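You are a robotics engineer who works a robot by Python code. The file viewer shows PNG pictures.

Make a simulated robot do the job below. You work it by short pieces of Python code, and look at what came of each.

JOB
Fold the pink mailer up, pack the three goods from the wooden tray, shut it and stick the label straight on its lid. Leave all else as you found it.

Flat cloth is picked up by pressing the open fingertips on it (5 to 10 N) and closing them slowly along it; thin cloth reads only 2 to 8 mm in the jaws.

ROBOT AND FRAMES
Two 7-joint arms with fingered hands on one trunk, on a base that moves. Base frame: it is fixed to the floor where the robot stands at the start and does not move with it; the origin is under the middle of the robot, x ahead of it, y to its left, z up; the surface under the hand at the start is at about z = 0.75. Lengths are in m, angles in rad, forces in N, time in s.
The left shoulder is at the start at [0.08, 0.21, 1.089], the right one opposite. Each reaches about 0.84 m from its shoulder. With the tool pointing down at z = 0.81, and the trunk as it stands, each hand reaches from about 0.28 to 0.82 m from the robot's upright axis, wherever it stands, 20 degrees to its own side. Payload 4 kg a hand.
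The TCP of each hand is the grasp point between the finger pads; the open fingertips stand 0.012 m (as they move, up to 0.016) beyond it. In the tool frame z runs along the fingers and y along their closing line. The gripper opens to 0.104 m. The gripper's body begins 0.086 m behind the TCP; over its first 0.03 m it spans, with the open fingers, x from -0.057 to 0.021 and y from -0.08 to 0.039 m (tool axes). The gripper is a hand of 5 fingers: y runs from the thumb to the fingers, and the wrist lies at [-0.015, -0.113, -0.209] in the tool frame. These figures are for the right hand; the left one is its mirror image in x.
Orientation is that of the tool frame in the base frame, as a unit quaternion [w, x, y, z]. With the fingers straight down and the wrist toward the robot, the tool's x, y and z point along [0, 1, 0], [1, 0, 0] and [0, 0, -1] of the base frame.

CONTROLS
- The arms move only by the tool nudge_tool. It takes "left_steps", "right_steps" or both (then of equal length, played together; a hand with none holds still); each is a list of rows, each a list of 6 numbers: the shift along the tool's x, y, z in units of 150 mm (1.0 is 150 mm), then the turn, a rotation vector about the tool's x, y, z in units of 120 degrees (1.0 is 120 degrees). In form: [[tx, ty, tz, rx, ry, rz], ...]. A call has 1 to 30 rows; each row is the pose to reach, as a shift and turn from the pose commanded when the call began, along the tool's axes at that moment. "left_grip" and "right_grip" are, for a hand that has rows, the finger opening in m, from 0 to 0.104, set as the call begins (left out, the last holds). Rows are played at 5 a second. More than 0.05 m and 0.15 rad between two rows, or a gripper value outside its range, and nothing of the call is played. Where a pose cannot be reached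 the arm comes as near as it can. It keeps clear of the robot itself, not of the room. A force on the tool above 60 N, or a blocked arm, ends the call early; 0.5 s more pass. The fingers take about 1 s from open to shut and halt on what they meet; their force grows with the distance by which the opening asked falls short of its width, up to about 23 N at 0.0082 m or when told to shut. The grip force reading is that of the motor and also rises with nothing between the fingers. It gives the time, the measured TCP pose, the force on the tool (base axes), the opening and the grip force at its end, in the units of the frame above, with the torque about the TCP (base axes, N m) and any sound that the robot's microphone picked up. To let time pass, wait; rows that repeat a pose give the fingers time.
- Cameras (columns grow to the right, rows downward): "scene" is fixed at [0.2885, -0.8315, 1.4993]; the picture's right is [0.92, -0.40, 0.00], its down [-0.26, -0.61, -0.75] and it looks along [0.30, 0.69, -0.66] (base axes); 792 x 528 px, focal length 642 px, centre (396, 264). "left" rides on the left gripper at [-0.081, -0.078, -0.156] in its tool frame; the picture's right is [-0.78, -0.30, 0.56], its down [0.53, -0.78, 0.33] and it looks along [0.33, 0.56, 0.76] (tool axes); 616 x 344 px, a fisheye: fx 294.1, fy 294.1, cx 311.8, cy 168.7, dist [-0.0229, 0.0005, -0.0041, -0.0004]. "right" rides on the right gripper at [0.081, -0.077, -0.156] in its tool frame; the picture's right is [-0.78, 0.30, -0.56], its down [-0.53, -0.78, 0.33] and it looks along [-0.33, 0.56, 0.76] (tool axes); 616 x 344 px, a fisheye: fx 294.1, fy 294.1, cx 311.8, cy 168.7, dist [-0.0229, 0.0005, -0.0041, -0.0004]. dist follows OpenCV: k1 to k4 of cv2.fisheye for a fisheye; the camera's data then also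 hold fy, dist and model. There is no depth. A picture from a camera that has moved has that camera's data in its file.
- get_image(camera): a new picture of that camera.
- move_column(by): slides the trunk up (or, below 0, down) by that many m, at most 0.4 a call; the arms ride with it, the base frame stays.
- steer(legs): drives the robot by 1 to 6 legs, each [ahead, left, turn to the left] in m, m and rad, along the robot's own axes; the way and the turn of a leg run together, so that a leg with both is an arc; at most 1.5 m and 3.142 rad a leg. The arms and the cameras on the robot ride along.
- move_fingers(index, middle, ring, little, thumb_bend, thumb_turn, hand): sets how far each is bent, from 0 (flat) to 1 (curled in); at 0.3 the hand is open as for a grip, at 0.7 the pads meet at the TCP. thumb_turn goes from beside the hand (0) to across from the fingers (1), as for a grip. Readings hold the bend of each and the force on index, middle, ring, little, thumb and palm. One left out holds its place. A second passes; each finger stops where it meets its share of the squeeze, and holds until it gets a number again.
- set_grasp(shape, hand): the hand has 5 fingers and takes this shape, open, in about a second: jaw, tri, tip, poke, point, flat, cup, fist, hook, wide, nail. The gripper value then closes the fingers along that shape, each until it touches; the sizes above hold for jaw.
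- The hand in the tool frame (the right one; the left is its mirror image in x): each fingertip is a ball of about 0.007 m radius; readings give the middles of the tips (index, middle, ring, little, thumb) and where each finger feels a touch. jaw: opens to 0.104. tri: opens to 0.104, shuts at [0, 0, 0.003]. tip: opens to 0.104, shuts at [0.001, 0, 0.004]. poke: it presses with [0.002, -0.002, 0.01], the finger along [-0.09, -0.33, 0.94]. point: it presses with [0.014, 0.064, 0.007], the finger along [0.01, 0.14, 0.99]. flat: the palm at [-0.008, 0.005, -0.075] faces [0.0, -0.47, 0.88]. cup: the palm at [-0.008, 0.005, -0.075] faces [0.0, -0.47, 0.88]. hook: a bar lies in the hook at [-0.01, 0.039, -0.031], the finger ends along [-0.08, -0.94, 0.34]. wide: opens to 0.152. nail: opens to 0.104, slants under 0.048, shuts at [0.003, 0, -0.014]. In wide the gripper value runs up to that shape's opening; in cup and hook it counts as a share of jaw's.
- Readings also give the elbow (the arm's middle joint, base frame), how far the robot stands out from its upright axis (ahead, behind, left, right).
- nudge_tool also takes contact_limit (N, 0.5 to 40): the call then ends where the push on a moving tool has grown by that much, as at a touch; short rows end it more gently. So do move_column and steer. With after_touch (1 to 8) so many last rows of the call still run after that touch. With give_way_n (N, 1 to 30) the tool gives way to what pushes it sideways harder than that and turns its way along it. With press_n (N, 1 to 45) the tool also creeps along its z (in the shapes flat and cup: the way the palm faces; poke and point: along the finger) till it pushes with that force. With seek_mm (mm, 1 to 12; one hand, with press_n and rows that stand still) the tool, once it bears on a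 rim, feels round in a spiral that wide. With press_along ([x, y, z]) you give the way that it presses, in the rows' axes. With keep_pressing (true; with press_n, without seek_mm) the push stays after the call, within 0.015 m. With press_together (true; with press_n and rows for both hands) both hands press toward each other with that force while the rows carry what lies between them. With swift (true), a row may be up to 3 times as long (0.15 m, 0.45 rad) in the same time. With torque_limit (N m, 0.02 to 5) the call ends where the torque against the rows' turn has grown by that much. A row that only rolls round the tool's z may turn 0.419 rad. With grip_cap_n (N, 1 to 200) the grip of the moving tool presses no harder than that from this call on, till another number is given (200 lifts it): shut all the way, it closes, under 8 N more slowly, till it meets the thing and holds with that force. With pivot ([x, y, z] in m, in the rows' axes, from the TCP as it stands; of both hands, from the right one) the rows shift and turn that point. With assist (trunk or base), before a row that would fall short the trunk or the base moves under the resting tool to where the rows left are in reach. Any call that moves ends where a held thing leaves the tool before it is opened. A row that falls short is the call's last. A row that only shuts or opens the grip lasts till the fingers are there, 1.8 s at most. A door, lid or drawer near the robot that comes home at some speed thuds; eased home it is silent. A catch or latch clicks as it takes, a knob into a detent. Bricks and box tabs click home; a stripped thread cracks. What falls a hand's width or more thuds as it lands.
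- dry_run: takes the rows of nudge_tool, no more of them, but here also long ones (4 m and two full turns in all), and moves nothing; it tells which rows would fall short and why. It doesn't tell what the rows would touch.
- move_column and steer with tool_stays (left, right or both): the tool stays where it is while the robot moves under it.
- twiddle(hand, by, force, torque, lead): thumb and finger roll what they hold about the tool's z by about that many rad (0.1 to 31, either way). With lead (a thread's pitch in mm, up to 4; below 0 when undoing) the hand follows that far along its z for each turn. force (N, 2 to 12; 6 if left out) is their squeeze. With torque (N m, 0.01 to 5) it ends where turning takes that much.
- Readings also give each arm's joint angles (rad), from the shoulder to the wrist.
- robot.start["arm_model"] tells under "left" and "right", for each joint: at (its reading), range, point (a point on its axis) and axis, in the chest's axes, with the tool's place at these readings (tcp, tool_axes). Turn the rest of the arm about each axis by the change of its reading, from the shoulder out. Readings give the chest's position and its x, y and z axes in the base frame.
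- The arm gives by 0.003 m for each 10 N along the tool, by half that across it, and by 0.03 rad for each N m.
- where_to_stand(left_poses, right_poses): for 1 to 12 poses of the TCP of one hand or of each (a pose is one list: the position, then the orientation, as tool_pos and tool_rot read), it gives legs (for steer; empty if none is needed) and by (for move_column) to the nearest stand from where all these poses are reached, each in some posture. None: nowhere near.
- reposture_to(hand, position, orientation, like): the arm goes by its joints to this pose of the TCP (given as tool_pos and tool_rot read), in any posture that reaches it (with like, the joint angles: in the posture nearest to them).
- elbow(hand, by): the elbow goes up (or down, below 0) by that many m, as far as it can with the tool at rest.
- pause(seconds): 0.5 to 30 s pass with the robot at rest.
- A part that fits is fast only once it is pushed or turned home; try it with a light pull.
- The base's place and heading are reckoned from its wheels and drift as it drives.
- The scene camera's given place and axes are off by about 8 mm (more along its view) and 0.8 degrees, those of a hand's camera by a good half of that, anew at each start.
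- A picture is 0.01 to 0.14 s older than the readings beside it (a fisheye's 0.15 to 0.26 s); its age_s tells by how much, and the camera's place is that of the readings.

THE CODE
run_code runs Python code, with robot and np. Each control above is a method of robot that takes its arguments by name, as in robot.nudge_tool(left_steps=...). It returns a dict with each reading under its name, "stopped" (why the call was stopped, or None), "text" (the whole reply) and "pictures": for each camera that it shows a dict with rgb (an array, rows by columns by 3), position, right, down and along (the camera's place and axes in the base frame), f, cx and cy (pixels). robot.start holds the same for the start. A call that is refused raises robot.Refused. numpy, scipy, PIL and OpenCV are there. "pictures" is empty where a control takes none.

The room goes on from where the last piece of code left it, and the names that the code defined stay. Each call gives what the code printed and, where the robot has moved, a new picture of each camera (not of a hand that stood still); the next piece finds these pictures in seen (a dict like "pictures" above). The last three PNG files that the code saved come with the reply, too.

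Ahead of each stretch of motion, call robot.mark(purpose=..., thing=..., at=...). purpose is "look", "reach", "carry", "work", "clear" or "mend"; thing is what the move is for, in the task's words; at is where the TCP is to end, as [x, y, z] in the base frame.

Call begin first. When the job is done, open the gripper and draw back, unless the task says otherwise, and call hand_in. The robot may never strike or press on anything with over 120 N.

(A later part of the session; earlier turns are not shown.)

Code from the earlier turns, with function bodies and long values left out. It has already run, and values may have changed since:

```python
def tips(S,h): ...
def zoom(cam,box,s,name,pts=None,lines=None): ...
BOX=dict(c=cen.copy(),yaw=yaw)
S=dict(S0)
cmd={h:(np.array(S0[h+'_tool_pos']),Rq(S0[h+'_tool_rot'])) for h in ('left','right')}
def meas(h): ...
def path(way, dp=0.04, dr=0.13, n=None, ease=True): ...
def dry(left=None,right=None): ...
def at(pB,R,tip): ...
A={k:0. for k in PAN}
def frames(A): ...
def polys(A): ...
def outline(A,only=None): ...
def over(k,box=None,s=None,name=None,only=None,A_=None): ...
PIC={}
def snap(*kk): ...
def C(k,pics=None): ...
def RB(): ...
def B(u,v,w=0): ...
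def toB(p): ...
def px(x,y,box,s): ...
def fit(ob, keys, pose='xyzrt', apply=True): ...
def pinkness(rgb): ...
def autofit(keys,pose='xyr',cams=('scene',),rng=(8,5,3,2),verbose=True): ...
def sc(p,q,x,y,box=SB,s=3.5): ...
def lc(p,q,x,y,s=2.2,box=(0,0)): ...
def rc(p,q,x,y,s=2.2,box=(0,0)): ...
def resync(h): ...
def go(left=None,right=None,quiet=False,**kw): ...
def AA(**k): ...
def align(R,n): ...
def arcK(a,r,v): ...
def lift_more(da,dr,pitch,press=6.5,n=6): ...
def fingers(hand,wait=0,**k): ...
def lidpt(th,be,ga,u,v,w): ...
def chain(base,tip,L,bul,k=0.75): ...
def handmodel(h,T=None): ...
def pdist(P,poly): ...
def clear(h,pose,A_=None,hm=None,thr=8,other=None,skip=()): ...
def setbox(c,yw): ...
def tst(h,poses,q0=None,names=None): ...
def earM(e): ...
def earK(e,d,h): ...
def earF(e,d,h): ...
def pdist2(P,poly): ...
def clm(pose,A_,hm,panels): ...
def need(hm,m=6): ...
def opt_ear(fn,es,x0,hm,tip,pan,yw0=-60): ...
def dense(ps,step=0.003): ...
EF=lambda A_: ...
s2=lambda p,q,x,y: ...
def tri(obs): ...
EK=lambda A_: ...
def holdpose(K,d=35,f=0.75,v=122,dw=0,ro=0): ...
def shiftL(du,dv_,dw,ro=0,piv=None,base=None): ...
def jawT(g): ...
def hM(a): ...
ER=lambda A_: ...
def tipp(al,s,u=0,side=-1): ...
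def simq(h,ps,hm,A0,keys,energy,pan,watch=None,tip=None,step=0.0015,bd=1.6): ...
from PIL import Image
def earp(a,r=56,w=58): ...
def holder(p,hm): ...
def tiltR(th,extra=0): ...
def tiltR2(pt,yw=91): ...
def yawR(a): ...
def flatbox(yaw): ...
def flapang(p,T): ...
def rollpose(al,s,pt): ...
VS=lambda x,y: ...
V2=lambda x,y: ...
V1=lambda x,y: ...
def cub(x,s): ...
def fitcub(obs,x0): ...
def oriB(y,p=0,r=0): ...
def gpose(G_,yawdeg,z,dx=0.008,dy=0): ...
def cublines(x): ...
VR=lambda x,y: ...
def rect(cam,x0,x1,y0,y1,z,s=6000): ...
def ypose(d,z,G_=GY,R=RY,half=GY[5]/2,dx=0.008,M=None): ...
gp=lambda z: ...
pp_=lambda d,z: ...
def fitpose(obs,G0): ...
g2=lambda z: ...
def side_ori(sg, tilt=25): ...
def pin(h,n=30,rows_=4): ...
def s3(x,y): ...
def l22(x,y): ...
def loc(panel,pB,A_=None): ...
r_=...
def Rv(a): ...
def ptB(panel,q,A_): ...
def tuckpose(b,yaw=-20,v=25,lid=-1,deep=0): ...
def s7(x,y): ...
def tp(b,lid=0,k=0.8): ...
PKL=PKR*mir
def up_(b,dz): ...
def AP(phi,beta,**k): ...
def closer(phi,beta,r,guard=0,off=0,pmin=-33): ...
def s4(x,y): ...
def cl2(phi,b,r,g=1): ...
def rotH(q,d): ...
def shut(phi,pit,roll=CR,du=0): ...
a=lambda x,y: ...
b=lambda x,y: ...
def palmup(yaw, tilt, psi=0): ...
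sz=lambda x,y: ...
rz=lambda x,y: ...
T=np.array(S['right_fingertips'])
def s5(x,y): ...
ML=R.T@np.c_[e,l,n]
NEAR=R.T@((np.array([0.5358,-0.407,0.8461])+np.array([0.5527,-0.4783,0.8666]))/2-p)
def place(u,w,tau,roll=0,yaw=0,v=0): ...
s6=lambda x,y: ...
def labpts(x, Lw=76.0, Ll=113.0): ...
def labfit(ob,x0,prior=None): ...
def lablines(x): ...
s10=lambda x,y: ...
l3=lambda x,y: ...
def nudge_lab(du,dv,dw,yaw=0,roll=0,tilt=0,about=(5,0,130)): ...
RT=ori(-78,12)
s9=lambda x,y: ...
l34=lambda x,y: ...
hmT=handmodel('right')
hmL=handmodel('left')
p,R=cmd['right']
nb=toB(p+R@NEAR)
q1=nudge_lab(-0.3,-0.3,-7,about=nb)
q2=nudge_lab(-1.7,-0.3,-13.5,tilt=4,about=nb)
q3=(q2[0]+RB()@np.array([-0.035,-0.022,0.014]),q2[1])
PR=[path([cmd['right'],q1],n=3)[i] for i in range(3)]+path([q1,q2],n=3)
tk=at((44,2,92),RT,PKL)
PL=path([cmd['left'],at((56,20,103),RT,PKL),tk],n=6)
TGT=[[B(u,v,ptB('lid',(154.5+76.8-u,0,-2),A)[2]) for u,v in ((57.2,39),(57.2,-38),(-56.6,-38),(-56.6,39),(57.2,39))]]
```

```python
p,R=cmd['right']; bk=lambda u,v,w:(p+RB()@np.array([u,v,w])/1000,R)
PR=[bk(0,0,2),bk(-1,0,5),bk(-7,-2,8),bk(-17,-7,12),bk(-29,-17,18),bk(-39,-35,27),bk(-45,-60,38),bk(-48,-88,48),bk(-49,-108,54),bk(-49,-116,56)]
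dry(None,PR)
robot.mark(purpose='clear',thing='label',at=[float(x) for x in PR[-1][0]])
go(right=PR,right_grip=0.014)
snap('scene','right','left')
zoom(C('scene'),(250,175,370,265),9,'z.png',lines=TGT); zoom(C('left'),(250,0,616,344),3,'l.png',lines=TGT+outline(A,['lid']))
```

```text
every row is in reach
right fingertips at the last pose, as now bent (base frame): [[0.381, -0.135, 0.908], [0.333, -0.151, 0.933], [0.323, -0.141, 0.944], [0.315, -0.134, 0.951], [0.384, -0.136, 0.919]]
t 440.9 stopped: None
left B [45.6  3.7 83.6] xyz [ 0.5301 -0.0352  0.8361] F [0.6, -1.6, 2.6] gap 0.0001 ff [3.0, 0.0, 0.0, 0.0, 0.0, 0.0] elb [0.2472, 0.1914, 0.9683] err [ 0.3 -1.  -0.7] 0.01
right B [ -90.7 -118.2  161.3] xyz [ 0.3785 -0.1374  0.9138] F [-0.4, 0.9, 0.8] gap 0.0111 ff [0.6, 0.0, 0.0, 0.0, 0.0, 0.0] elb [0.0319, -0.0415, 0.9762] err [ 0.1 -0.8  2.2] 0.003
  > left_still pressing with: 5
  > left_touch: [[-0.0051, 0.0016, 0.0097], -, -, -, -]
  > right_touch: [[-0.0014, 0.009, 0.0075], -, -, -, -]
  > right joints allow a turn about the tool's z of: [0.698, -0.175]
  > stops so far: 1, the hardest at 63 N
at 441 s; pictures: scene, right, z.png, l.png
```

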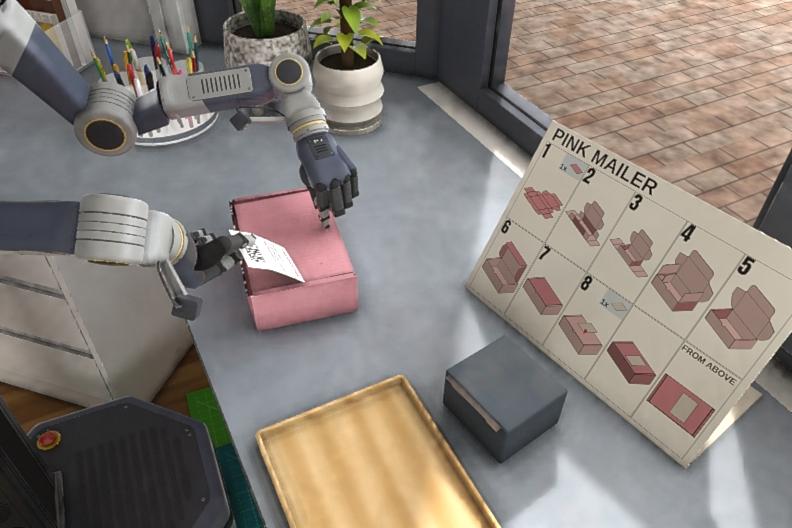

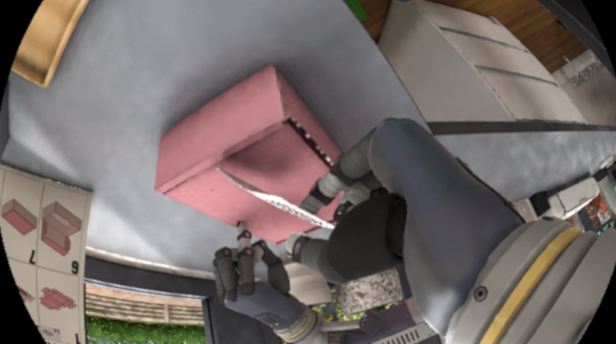

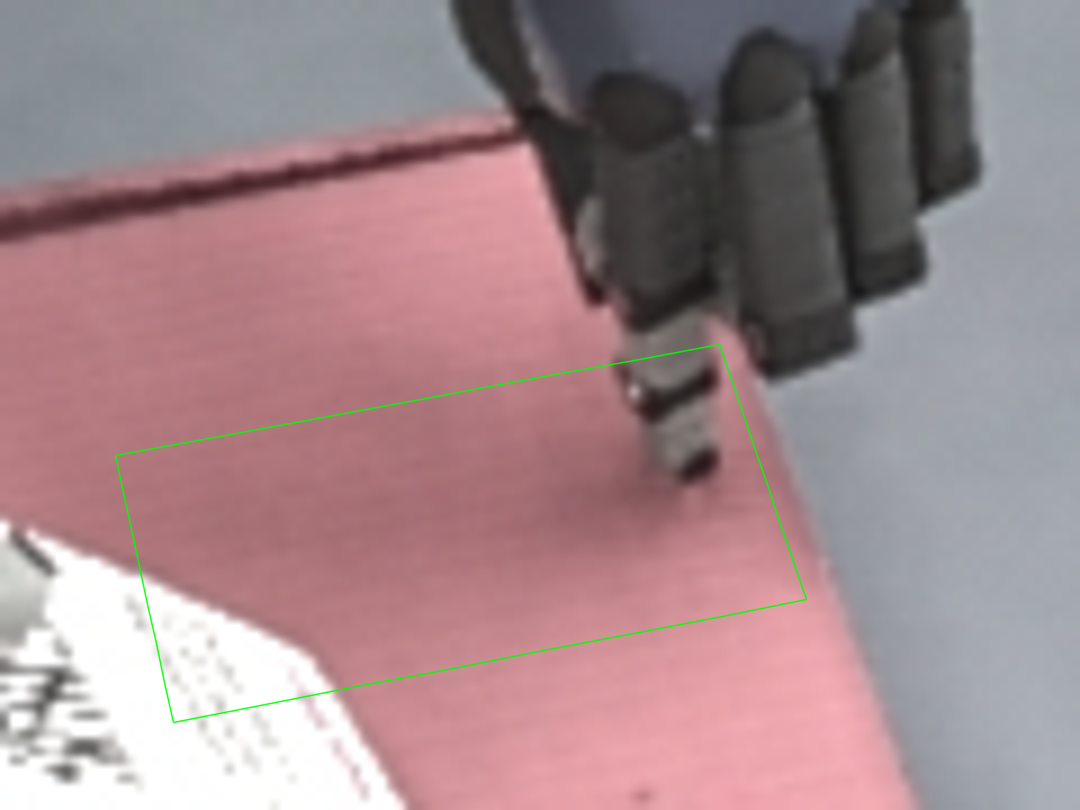

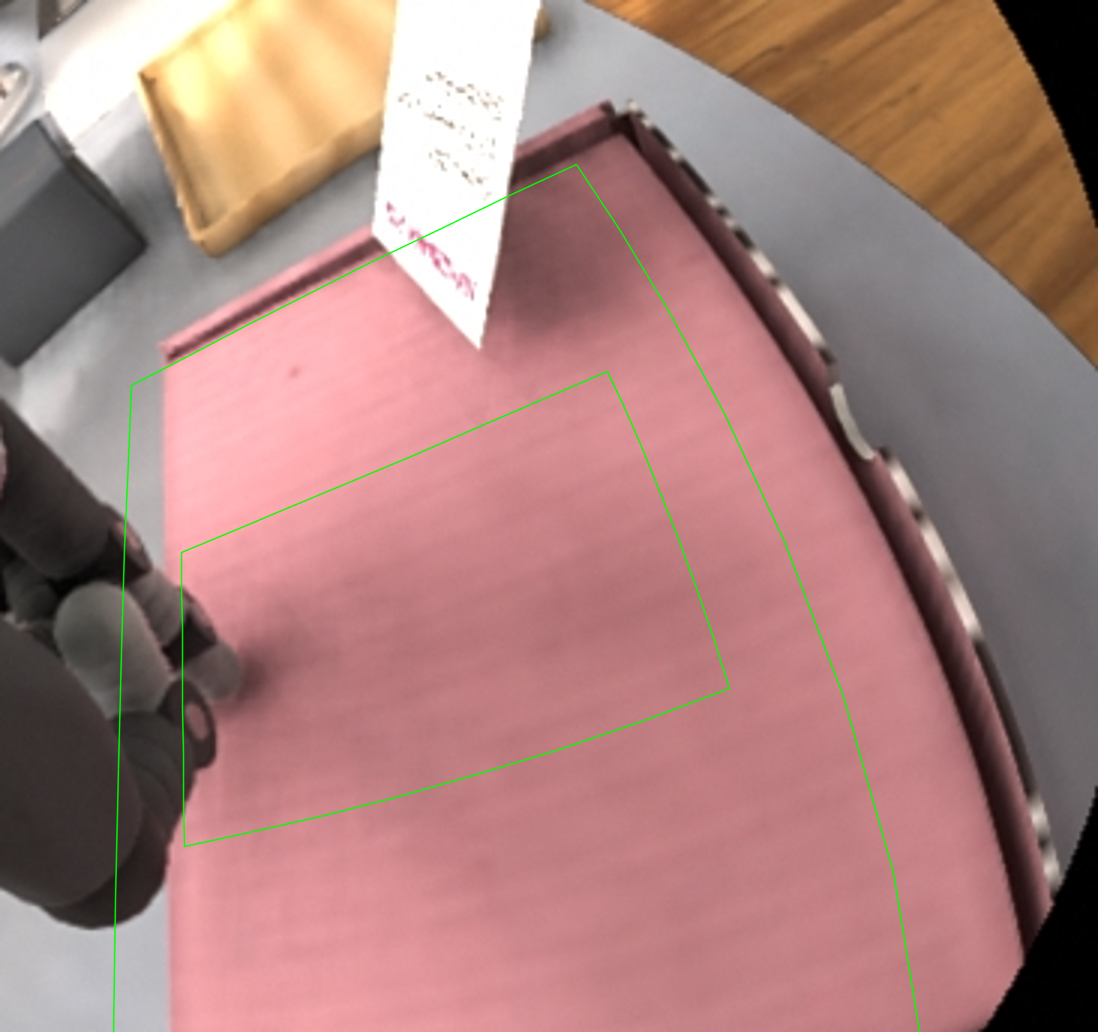

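```python
print(r_['text'] if 'r_' in globals() else '')
print(S['right_fingertips'],S['right_bend'],S['right_finger_force'],S.get('sound'),[k for k in S if 'sound' in k or 'heard' in k])
print(S['text'] if 'text' in S else '')
T=tips(S,'right')
zoom(C('right'),(190,140,400,290),6,'r.png',pts=[T[0],T[4]]); zoom(C('scene'),(180,200,330,310),8,'z.png',pts=[T[0],T[4]]); zoom(C('left'),(330,0,520,140),6,'l.png')
```

```text
Traceback (most recent call last):
  File "code260", line 1, in <module>
    print(r_['text'] if 'r_' in globals() else '')
          ~~^^^^^^^^
IndexError: invalid index to scalar variable.
at 441 s; pictures: none, as the robot has not moved
```

```python
print(S['right_fingertips'],S['right_bend'],S['right_finger_force'],[k for k in S if 'sound' in k or 'heard' in k])
print(S.get('text'))
T=tips(S,'right')
zoom(C('right'),(190,140,400,290),6,'r.png',pts=[T[0],T[4]]); zoom(C('scene'),(180,200,330,310),8,'z.png',pts=[T[0],T[4]]); zoom(C('left'),(330,0,520,140),6,'l.png')
```

```text
[[0.0, 0.0135, 0.0054], [-0.009, -0.003, -0.0473], [-0.0247, -0.0075, -0.0562], [-0.0371, -0.0084, -0.0626], [-0.0002, -0.0151, 0.0023]] [0.63, 0.93, 0.95, 0.96, 0.65, 1.0] 0.1 ['heard']
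clock: 440.9
left_tool_pos: [0.5301, -0.0352, 0.8361]
left_tool_rot: [0.105, 0.994, 0.037, 0.002]
left_ft_force: [0.6, -1.6, 2.6]
left_still pressing with: 5
left_wrist_torque: [-0.02, 0.02, 0.0]
left_finger_gap: 0.0001
left_finger_force: 0.0
left_shape: poke
left_bend: [0.71, 0.93, 0.95, 0.96, 1.0, 1.0]
left_finger forces: [3.0, 0.0, 0.0, 0.0, 0.0, 0.0]
left_fingertips: [[-0.0018, -0.0004, 0.0022], [0.009, -0.0042, -0.0471], [0.0254, -0.0076, -0.0563], [0.0374, -0.0087, -0.0624], [-0.0064, -0.0027, -0.0411]]
left_touch: [[-0.0051, 0.0016, 0.0097], -, -, -, -]
left_joint angles: [-0.122, 0.649, -0.14, 1.025, 0.901, -1.401, -1.285]
left_elbow: [0.2472, 0.1914, 0.9683]
right_tool_pos: [0.3785, -0.1374, 0.9138]
right_tool_rot: [0.578, -0.553, 0.564, -0.203]
right_ft_force: [-0.4, 0.9, 0.8]
right_wrist_torque: [0.02, 0.01, -0.01]
right_finger_gap: 0.0111
right_finger_force: 0.1
right_shape: tip
right_bend: [0.63, 0.93, 0.95, 0.96, 0.65, 1.0]
right_finger forces: [0.6, 0.0, 0.0, 0.0, 0.0, 0.0]
right_fingertips: [[0.0, 0.0135, 0.0054], [-0.009, -0.003, -0.0473], [-0.0247, -0.0075, -0.0562], [-0.0371, -0.0084, -0.0626], [-0.0002, -0.0151, 0.0023]]
right_touch: [[-0.0014, 0.009, 0.0075], -, -, -, -]
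right_joint angles: [1.377, -0.578, -0.824, 2.274, 0.356, -1.772, 2.409]
right_elbow: [0.0319, -0.0415, 0.9762]
right joints allow a turn about the tool's z of: [0.698, -0.175]
trunk travel left (down, up): [-0.596, 0.244]
robot x, y, heading: [-0.0003, -0.0015, 0.0]
stands out: [0.593, 0.27, 0.282, 0.304]
chest position: [0.0019, -0.0002, 1.2208]
chest axes: [[1.0, 0.0, -0.0017], [0.0, 1.0, 0.0], [0.0017, 0.0, 1.0]]
stops so far: 1, the hardest at 63 N
at 441 s; pictures: r.png, z.png, l.png
```

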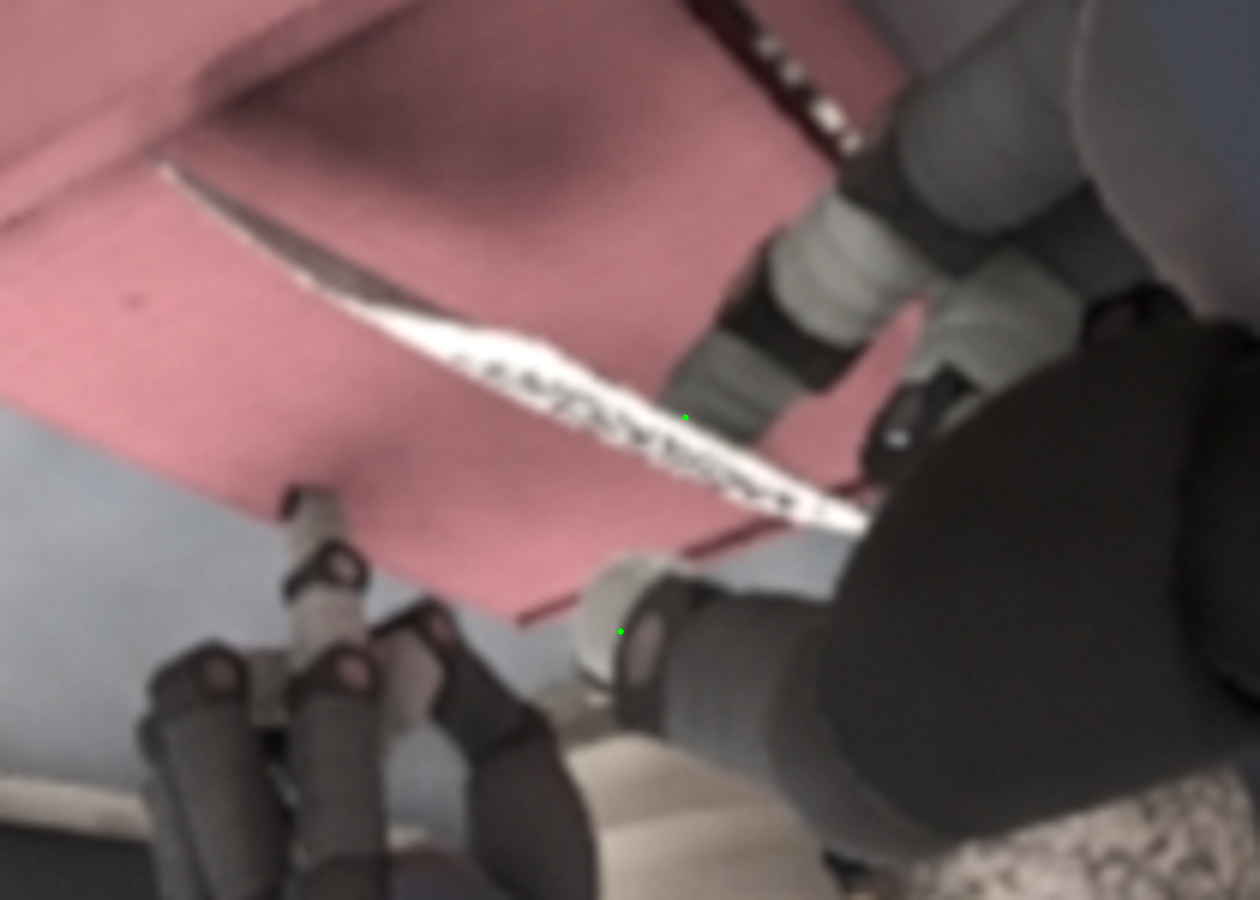

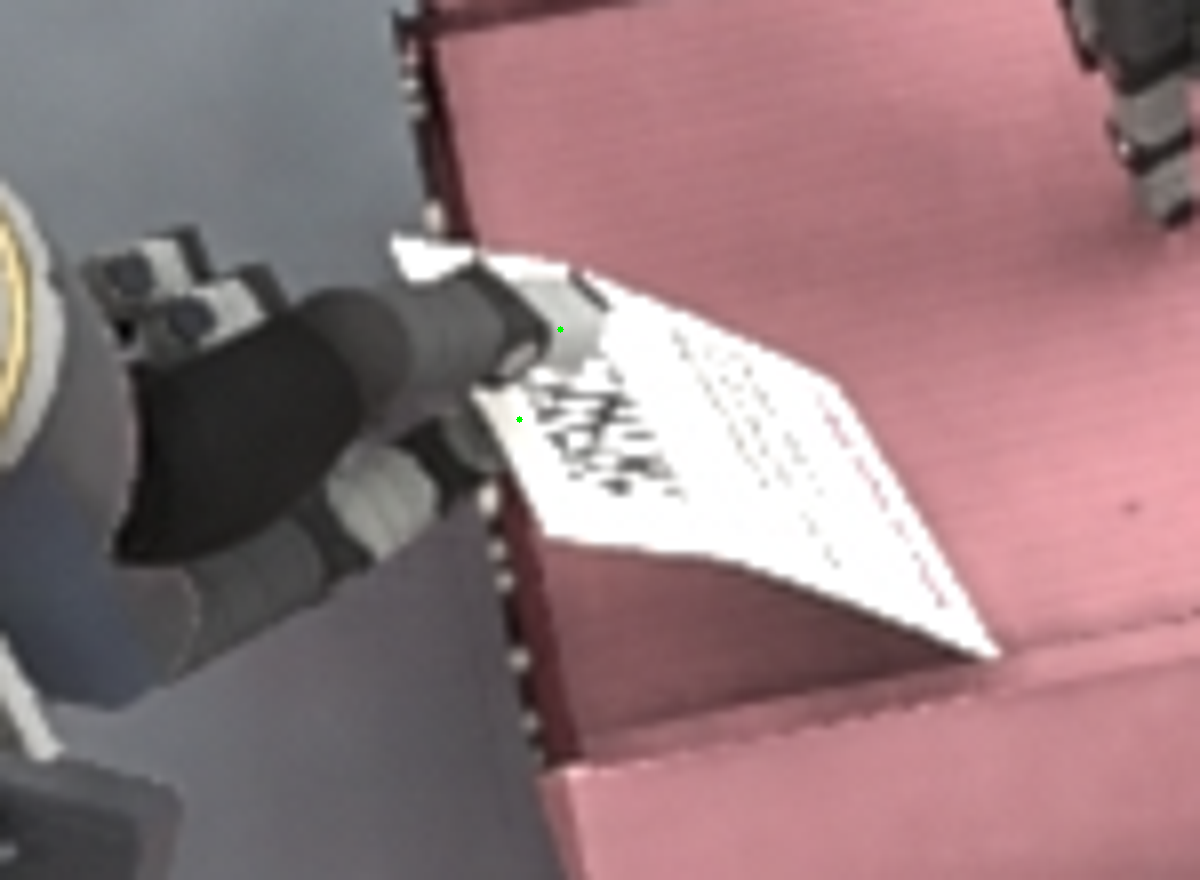

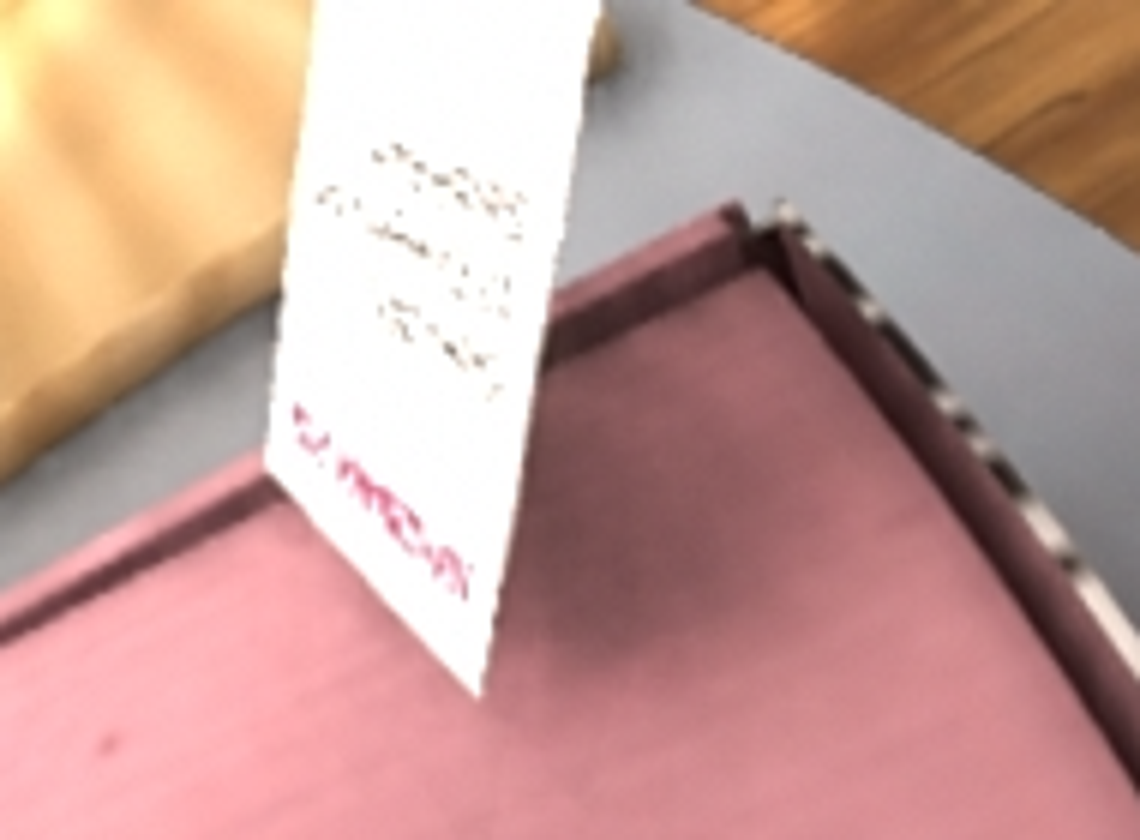

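```python
cS,cL,cR=C('scene'),C('left'),C('right')
sa=lambda x,y:(cS,px(x,y,(180,200),8)); la=lambda x,y:(cL,px(x,y,(330,0),6)); ra=lambda x,y:(cR,px(x,y,(190,140),6))
for nm,o in (('fl',[sa(835,385),la(481,697)]),('fr',[sa(1000,656),la(266,465)]),('fr3',[sa(1000,656),la(266,465),ra(160,165)]),('nr',[sa(545,535),ra(548,345)]),('kr',[sa(712,556),ra(400,305)])):
    X,e_=tri(o); print(nm,toB(X).round(1),e_)
print(toB(tips(S,'right'))[[0,4]].round(1))
zoom(cS,(215,170,380,335),6.3,'z.png')
```

```text
fl [-32.5 -45.4  86.9] [np.float64(0.3), np.float64(0.7)]
fr [ -13.6 -118.1   76.3] [np.float64(0.1), np.float64(0.4)]
fr3 [ -14.7 -115.8   76.5] [np.float64(1.5), np.float64(1.4), np.float64(2.8)]
nr [ -91.4 -144.7  150.4] [np.float64(0.6), np.float64(1.4)]
kr [ -63.9 -128.1  125.7] [np.float64(1.5), np.float64(2.9)]
[[ -92.1 -112.   148.2]
 [ -82.5 -120.6  173.9]]
at 441 s; pictures: z.png
```

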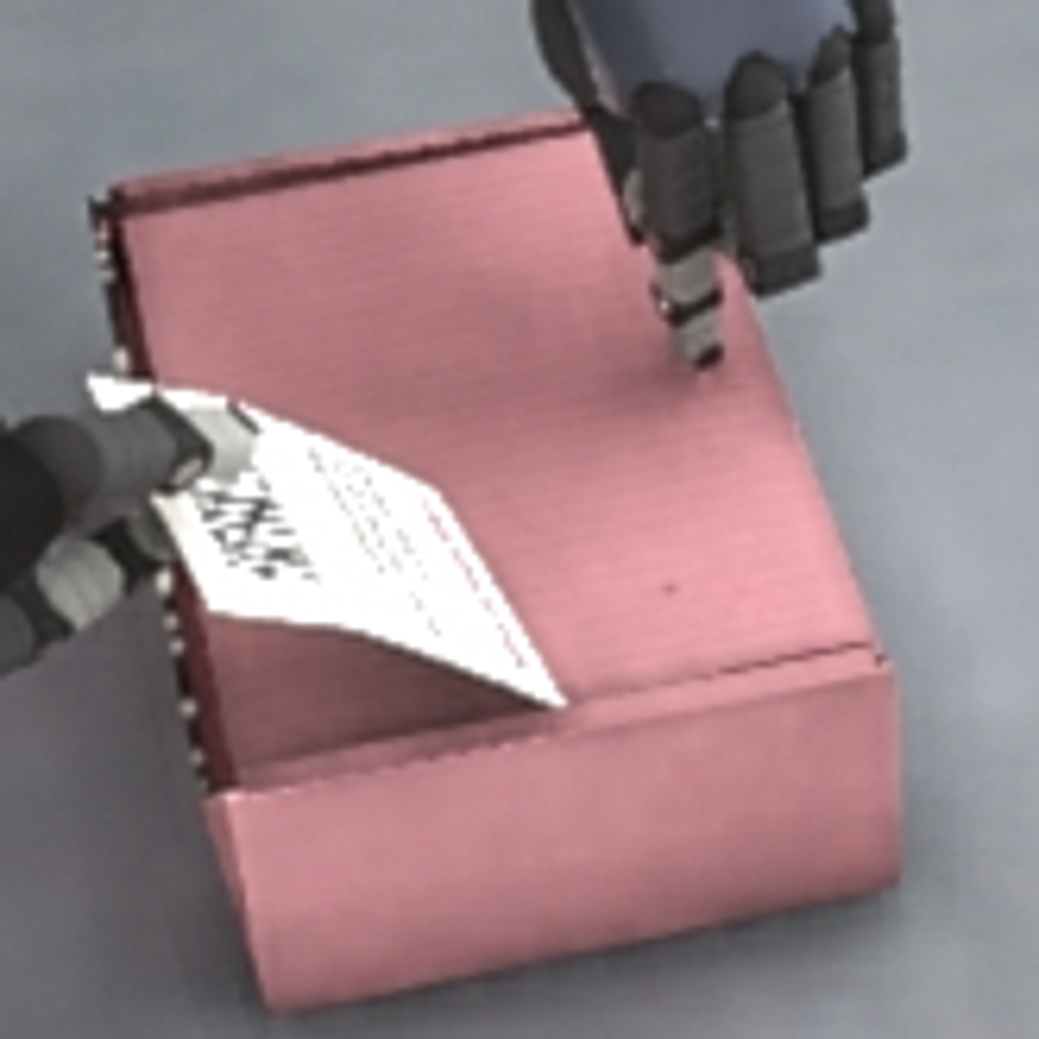

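```python
snap('scene','left','right')
import inspect
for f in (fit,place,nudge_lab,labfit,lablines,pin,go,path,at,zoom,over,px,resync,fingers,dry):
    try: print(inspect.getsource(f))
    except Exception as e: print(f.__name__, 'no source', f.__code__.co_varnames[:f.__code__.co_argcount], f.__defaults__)
print(BOX); print(A)
zoom('scene',(215,170,415,340),6.3,'z1.png')
from PIL import Image
Image.fromarray(PIC['left']['rgb']).resize((1232,688)).save('l.png')
Image.fromarray(PIC['right']['rgb']).resize((1232,688)).save('r.png')
```

```text
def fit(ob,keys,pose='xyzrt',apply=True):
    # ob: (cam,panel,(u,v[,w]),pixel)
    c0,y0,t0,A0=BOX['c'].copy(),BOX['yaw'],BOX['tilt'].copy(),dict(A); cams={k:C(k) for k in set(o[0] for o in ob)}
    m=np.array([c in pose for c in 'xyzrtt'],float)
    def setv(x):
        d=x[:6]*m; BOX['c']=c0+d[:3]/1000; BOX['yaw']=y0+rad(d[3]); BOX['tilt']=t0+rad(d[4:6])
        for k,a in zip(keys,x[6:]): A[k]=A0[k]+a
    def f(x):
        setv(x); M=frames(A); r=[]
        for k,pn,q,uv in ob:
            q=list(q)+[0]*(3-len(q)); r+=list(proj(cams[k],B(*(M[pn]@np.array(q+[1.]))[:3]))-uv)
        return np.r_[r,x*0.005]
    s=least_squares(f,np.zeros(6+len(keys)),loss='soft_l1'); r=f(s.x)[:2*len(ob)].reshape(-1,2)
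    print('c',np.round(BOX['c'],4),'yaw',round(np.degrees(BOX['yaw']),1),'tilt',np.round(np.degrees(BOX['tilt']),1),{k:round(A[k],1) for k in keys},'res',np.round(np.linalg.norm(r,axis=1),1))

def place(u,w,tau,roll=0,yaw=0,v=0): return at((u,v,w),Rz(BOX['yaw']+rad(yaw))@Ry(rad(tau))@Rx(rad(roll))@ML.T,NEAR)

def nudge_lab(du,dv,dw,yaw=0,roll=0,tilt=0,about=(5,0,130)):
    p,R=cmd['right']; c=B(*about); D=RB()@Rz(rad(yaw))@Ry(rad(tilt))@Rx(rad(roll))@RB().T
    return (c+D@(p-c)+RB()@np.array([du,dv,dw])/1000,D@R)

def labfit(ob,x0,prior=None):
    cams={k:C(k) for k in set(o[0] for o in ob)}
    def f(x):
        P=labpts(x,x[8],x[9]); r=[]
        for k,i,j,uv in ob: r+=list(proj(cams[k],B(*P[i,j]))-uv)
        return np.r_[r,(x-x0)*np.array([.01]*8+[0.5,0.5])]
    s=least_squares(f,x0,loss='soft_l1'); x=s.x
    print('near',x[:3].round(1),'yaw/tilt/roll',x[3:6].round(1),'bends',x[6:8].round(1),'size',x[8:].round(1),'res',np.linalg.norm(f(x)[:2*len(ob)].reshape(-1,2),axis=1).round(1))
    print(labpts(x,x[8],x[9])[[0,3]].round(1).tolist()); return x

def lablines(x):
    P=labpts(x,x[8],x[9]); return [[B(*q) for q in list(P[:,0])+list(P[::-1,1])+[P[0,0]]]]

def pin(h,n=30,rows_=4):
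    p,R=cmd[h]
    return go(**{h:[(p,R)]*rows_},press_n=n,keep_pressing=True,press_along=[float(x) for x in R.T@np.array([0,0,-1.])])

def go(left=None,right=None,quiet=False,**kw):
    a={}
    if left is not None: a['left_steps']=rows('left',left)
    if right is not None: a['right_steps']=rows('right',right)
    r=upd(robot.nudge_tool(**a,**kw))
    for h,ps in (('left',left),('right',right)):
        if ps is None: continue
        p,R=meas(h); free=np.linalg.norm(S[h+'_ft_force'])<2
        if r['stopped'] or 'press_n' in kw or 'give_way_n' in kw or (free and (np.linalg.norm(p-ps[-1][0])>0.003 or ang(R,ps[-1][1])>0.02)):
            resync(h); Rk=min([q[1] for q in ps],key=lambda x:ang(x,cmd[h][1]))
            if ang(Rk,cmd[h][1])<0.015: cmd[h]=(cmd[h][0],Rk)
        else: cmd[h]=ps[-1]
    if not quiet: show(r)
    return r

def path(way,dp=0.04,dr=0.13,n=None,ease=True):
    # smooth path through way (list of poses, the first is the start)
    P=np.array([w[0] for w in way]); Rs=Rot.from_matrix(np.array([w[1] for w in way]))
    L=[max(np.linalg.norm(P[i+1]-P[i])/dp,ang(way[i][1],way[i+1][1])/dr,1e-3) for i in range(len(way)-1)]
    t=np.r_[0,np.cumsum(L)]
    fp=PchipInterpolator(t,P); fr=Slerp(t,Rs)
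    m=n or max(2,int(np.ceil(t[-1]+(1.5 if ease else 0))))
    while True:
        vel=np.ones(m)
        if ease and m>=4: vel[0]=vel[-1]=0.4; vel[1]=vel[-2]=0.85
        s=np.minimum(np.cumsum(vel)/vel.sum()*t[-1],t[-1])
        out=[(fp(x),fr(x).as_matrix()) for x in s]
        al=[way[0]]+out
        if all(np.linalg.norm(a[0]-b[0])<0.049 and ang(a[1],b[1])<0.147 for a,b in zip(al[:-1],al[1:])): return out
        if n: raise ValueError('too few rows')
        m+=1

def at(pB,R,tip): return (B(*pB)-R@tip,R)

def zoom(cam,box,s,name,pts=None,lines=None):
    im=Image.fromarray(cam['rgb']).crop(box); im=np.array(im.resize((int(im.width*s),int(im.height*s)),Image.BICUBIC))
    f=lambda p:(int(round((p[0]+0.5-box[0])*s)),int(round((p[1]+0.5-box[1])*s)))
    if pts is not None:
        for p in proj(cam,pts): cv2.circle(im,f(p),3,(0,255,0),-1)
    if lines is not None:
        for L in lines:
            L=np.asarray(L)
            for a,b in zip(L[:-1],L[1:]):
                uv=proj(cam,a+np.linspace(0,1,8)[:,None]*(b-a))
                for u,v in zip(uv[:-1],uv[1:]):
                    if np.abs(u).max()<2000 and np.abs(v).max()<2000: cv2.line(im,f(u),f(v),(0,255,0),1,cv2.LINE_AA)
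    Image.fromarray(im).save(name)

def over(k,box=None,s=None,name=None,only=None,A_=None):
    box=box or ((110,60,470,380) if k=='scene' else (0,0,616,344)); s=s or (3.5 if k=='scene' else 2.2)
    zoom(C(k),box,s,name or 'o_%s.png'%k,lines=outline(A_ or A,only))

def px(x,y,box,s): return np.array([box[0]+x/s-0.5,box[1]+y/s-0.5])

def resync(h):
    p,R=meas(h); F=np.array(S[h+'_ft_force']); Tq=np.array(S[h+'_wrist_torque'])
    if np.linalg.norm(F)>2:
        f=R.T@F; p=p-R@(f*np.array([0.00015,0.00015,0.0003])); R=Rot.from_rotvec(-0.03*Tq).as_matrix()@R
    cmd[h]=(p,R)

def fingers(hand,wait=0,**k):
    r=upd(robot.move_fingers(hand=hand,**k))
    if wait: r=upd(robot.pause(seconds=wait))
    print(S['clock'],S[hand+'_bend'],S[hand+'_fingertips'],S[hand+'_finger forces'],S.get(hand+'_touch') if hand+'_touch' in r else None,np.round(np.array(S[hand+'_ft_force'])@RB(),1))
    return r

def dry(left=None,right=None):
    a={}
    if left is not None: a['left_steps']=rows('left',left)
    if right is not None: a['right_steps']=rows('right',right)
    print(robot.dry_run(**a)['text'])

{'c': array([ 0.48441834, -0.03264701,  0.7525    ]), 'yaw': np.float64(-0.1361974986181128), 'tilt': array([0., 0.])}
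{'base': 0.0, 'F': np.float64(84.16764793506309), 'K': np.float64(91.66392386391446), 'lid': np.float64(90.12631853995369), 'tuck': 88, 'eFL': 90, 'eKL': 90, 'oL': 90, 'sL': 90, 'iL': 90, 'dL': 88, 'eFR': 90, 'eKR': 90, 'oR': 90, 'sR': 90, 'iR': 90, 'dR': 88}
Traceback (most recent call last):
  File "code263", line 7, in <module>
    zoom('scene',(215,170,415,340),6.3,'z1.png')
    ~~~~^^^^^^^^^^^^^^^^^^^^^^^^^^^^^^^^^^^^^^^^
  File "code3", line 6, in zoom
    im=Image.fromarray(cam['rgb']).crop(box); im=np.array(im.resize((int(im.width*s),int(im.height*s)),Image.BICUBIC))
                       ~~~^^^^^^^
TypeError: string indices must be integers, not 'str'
at 441 s; pictures: none, as the robot has not moved
```

```python
zoom(C('scene'),(215,170,415,340),6.3,'z1.png')
from PIL import Image
Image.fromarray(C('left')['rgb']).resize((1232,688)).save('l.png')
Image.fromarray(C('right')['rgb']).resize((1232,688)).save('r.png')
print(ML,NEAR,PKL)
print(S['text'])
```

```text
[[ 0.47115146 -0.79519207 -0.38168818]
 [-0.28988075  0.26909824 -0.91845266]
 [ 0.83305789  0.54337437 -0.10372484]] [-0.00703673  0.00259312 -0.00661269] [-0.0021  0.0008  0.003 ]
clock: 440.9
left_tool_pos: [0.5301, -0.0352, 0.8361]
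left_tool_rot: [0.105, 0.994, 0.037, 0.002]
left_ft_force: [0.6, -1.6, 2.6]
left_still pressing with: 5
left_wrist_torque: [-0.02, 0.02, 0.0]
left_finger_gap: 0.0001
left_finger_force: 0.0
left_shape: poke
left_bend: [0.71, 0.93, 0.95, 0.96, 1.0, 1.0]
left_finger forces: [3.0, 0.0, 0.0, 0.0, 0.0, 0.0]
left_fingertips: [[-0.0018, -0.0004, 0.0022], [0.009, -0.0042, -0.0471], [0.0254, -0.0076, -0.0563], [0.0374, -0.0087, -0.0624], [-0.0064, -0.0027, -0.0411]]
left_touch: [[-0.0051, 0.0016, 0.0097], -, -, -, -]
left_joint angles: [-0.122, 0.649, -0.14, 1.025, 0.901, -1.401, -1.285]
left_elbow: [0.2472, 0.1914, 0.9683]
right_tool_pos: [0.3785, -0.1374, 0.9138]
right_tool_rot: [0.578, -0.553, 0.564, -0.203]
right_ft_force: [-0.4, 0.9, 0.8]
right_wrist_torque: [0.02, 0.01, -0.01]
right_finger_gap: 0.0111
right_finger_force: 0.1
right_shape: tip
right_bend: [0.63, 0.93, 0.95, 0.96, 0.65, 1.0]
right_finger forces: [0.6, 0.0, 0.0, 0.0, 0.0, 0.0]
right_fingertips: [[0.0, 0.0135, 0.0054], [-0.009, -0.003, -0.0473], [-0.0247, -0.0075, -0.0562], [-0.0371, -0.0084, -0.0626], [-0.0002, -0.0151, 0.0023]]
right_touch: [[-0.0014, 0.009, 0.0075], -, -, -, -]
right_joint angles: [1.377, -0.578, -0.824, 2.274, 0.356, -1.772, 2.409]
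right_elbow: [0.0319, -0.0415, 0.9762]
right joints allow a turn about the tool's z of: [0.698, -0.175]
trunk travel left (down, up): [-0.596, 0.244]
robot x, y, heading: [-0.0003, -0.0015, 0.0]
stands out: [0.593, 0.27, 0.282, 0.304]
chest position: [0.0019, -0.0002, 1.2208]
chest axes: [[1.0, 0.0, -0.0017], [0.0, 1.0, 0.0], [0.0017, 0.0, 1.0]]
stops so far: 1, the hardest at 63 N
at 441 s; pictures: z1.png, l.png, r.png
```

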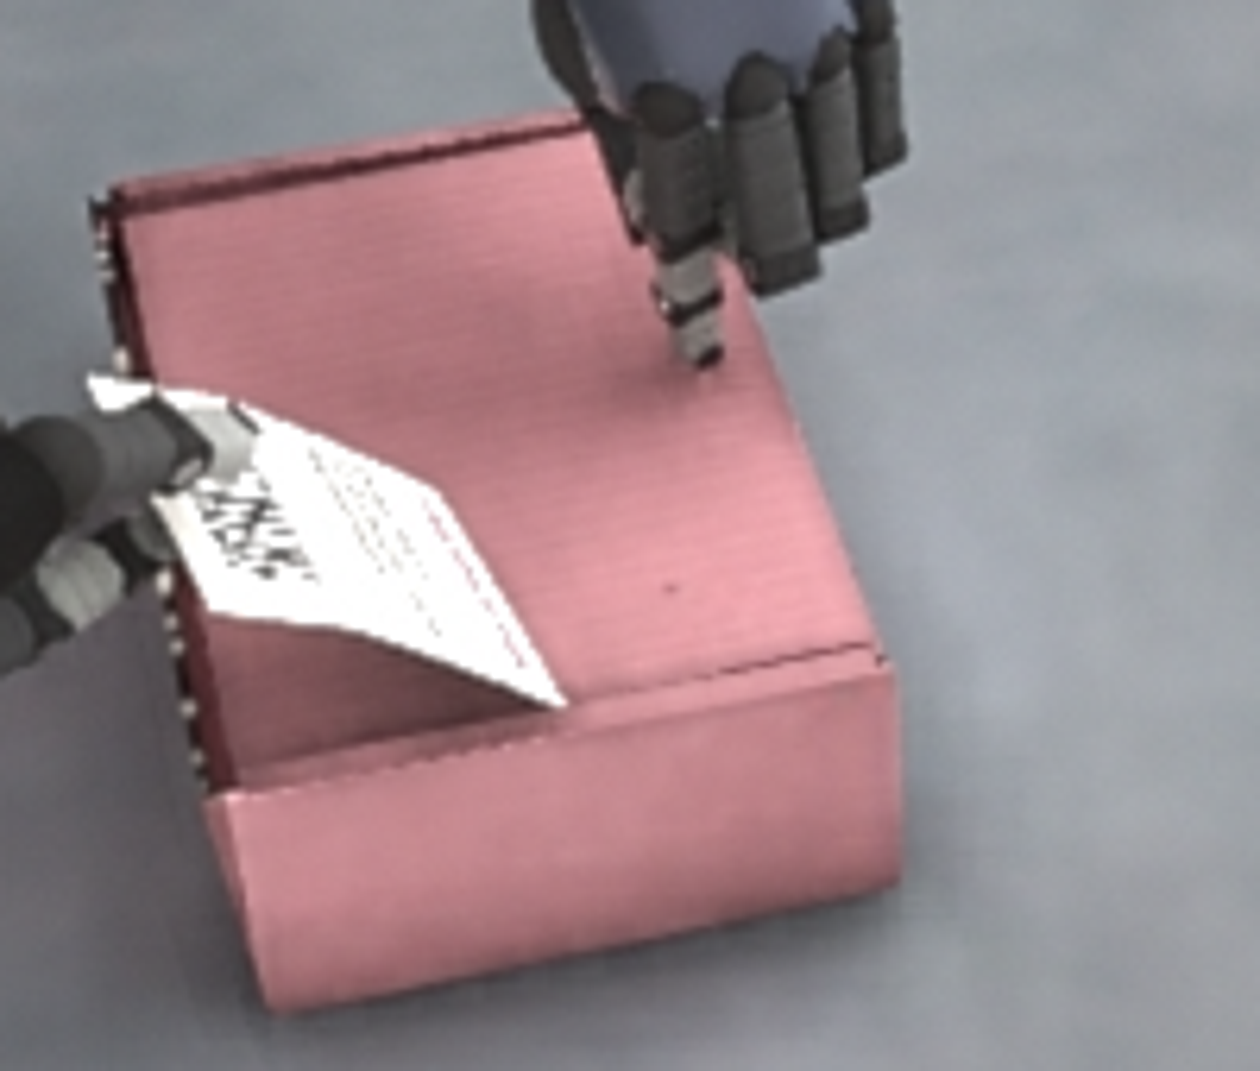

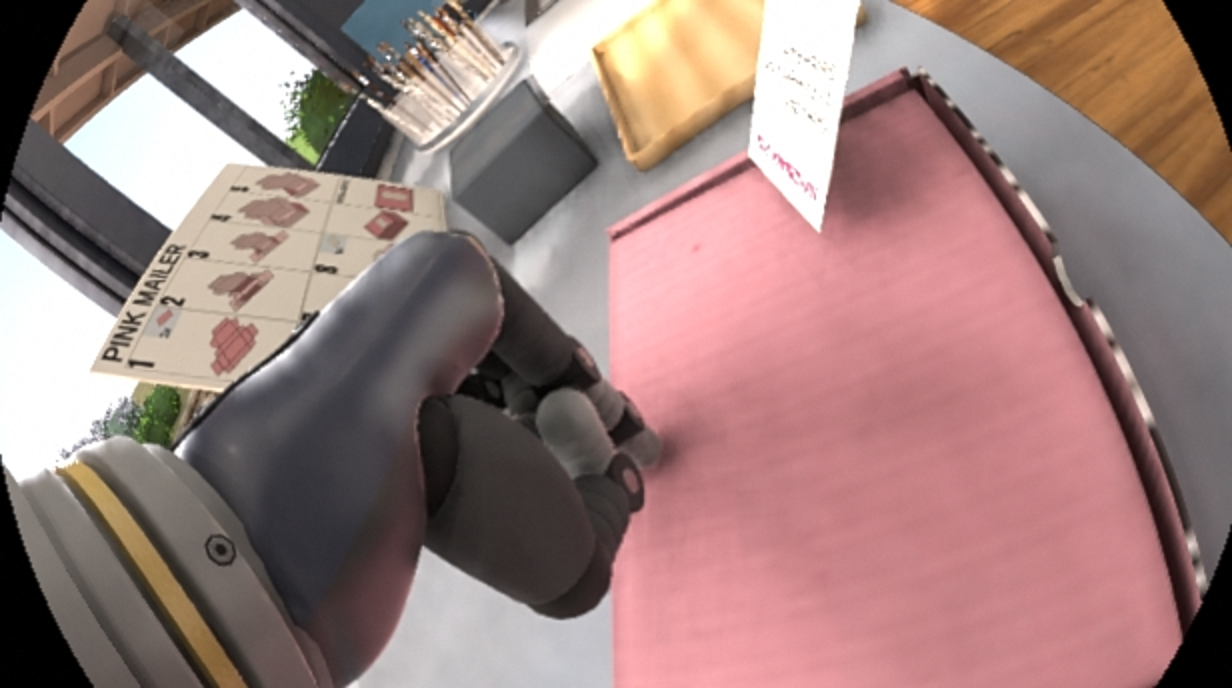

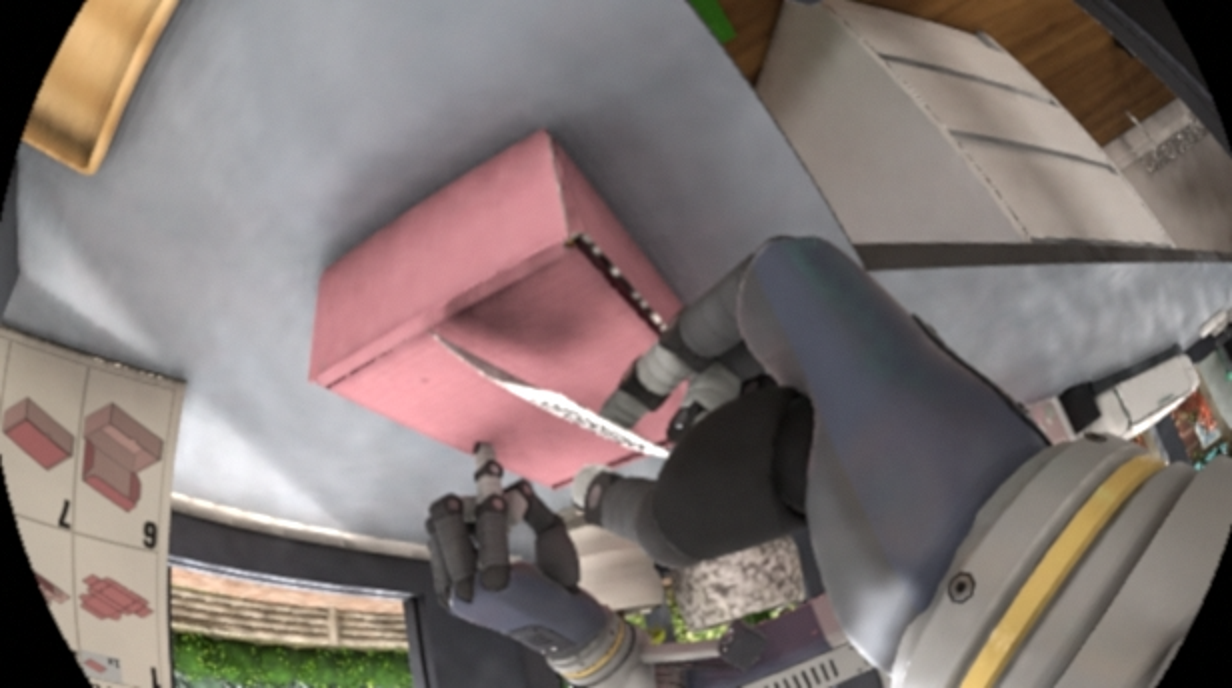

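```python
BOXold=dict(c=BOX['c'].copy(),yaw=BOX['yaw'],tilt=BOX['tilt'].copy())
z=lambda x,y: px(x,y,(215,170),6.3)
ob=[('scene','oR',(-80.5,-123,-2),z(272,1012)),('scene','oR',(80.5,-123,-2),z(902,884)),('scene','oR',(80.5,-199,-2),z(894,668)),('scene','oR',(-80.5,-199,-2),z(227,799)),('scene','oL',(-80.5,199,-2),z(106,186)),('scene','lid',(307.5,112,-2),z(122,219)),('scene','lid',(154.5,-112,-2),z(872,645))]
fit(ob,['K','lid'],pose='xyr')
over('scene',(215,170,415,340),6.3,'z1.png')
over('left',name='l.png')
for h in ('left','right'):
    print(h,toB(meas(h)[0]).round(1)); print(tips(S,h))
```

```text
c [ 0.4676 -0.0323  0.7525] yaw -6.7 tilt [0. 0.] {'K': np.float64(92.2), 'lid': np.float64(89.3)} res [1.  0.4 0.6 0.1 0.3 0.5 1.4]
left [62.4  4.4 83.6]
[[ 0.52830153 -0.03540171  0.83387181]
 [ 0.53821526 -0.02061815  0.88125044]
 [ 0.55421368 -0.0141715   0.88947549]
 [ 0.5660287  -0.01093957  0.89516581]
 [ 0.52303763 -0.02447073  0.87575433]]
right [ -76.2 -114.9  161.3]
[[ 0.37797963 -0.13105969  0.90072561]
 [ 0.33564915 -0.15000596  0.93202591]
 [ 0.32518568 -0.14154624  0.94486721]
 [ 0.31643996 -0.13379568  0.95254649]
 [ 0.38634178 -0.14089541  0.92643442]]
at 441 s; pictures: z1.png, l.png
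```

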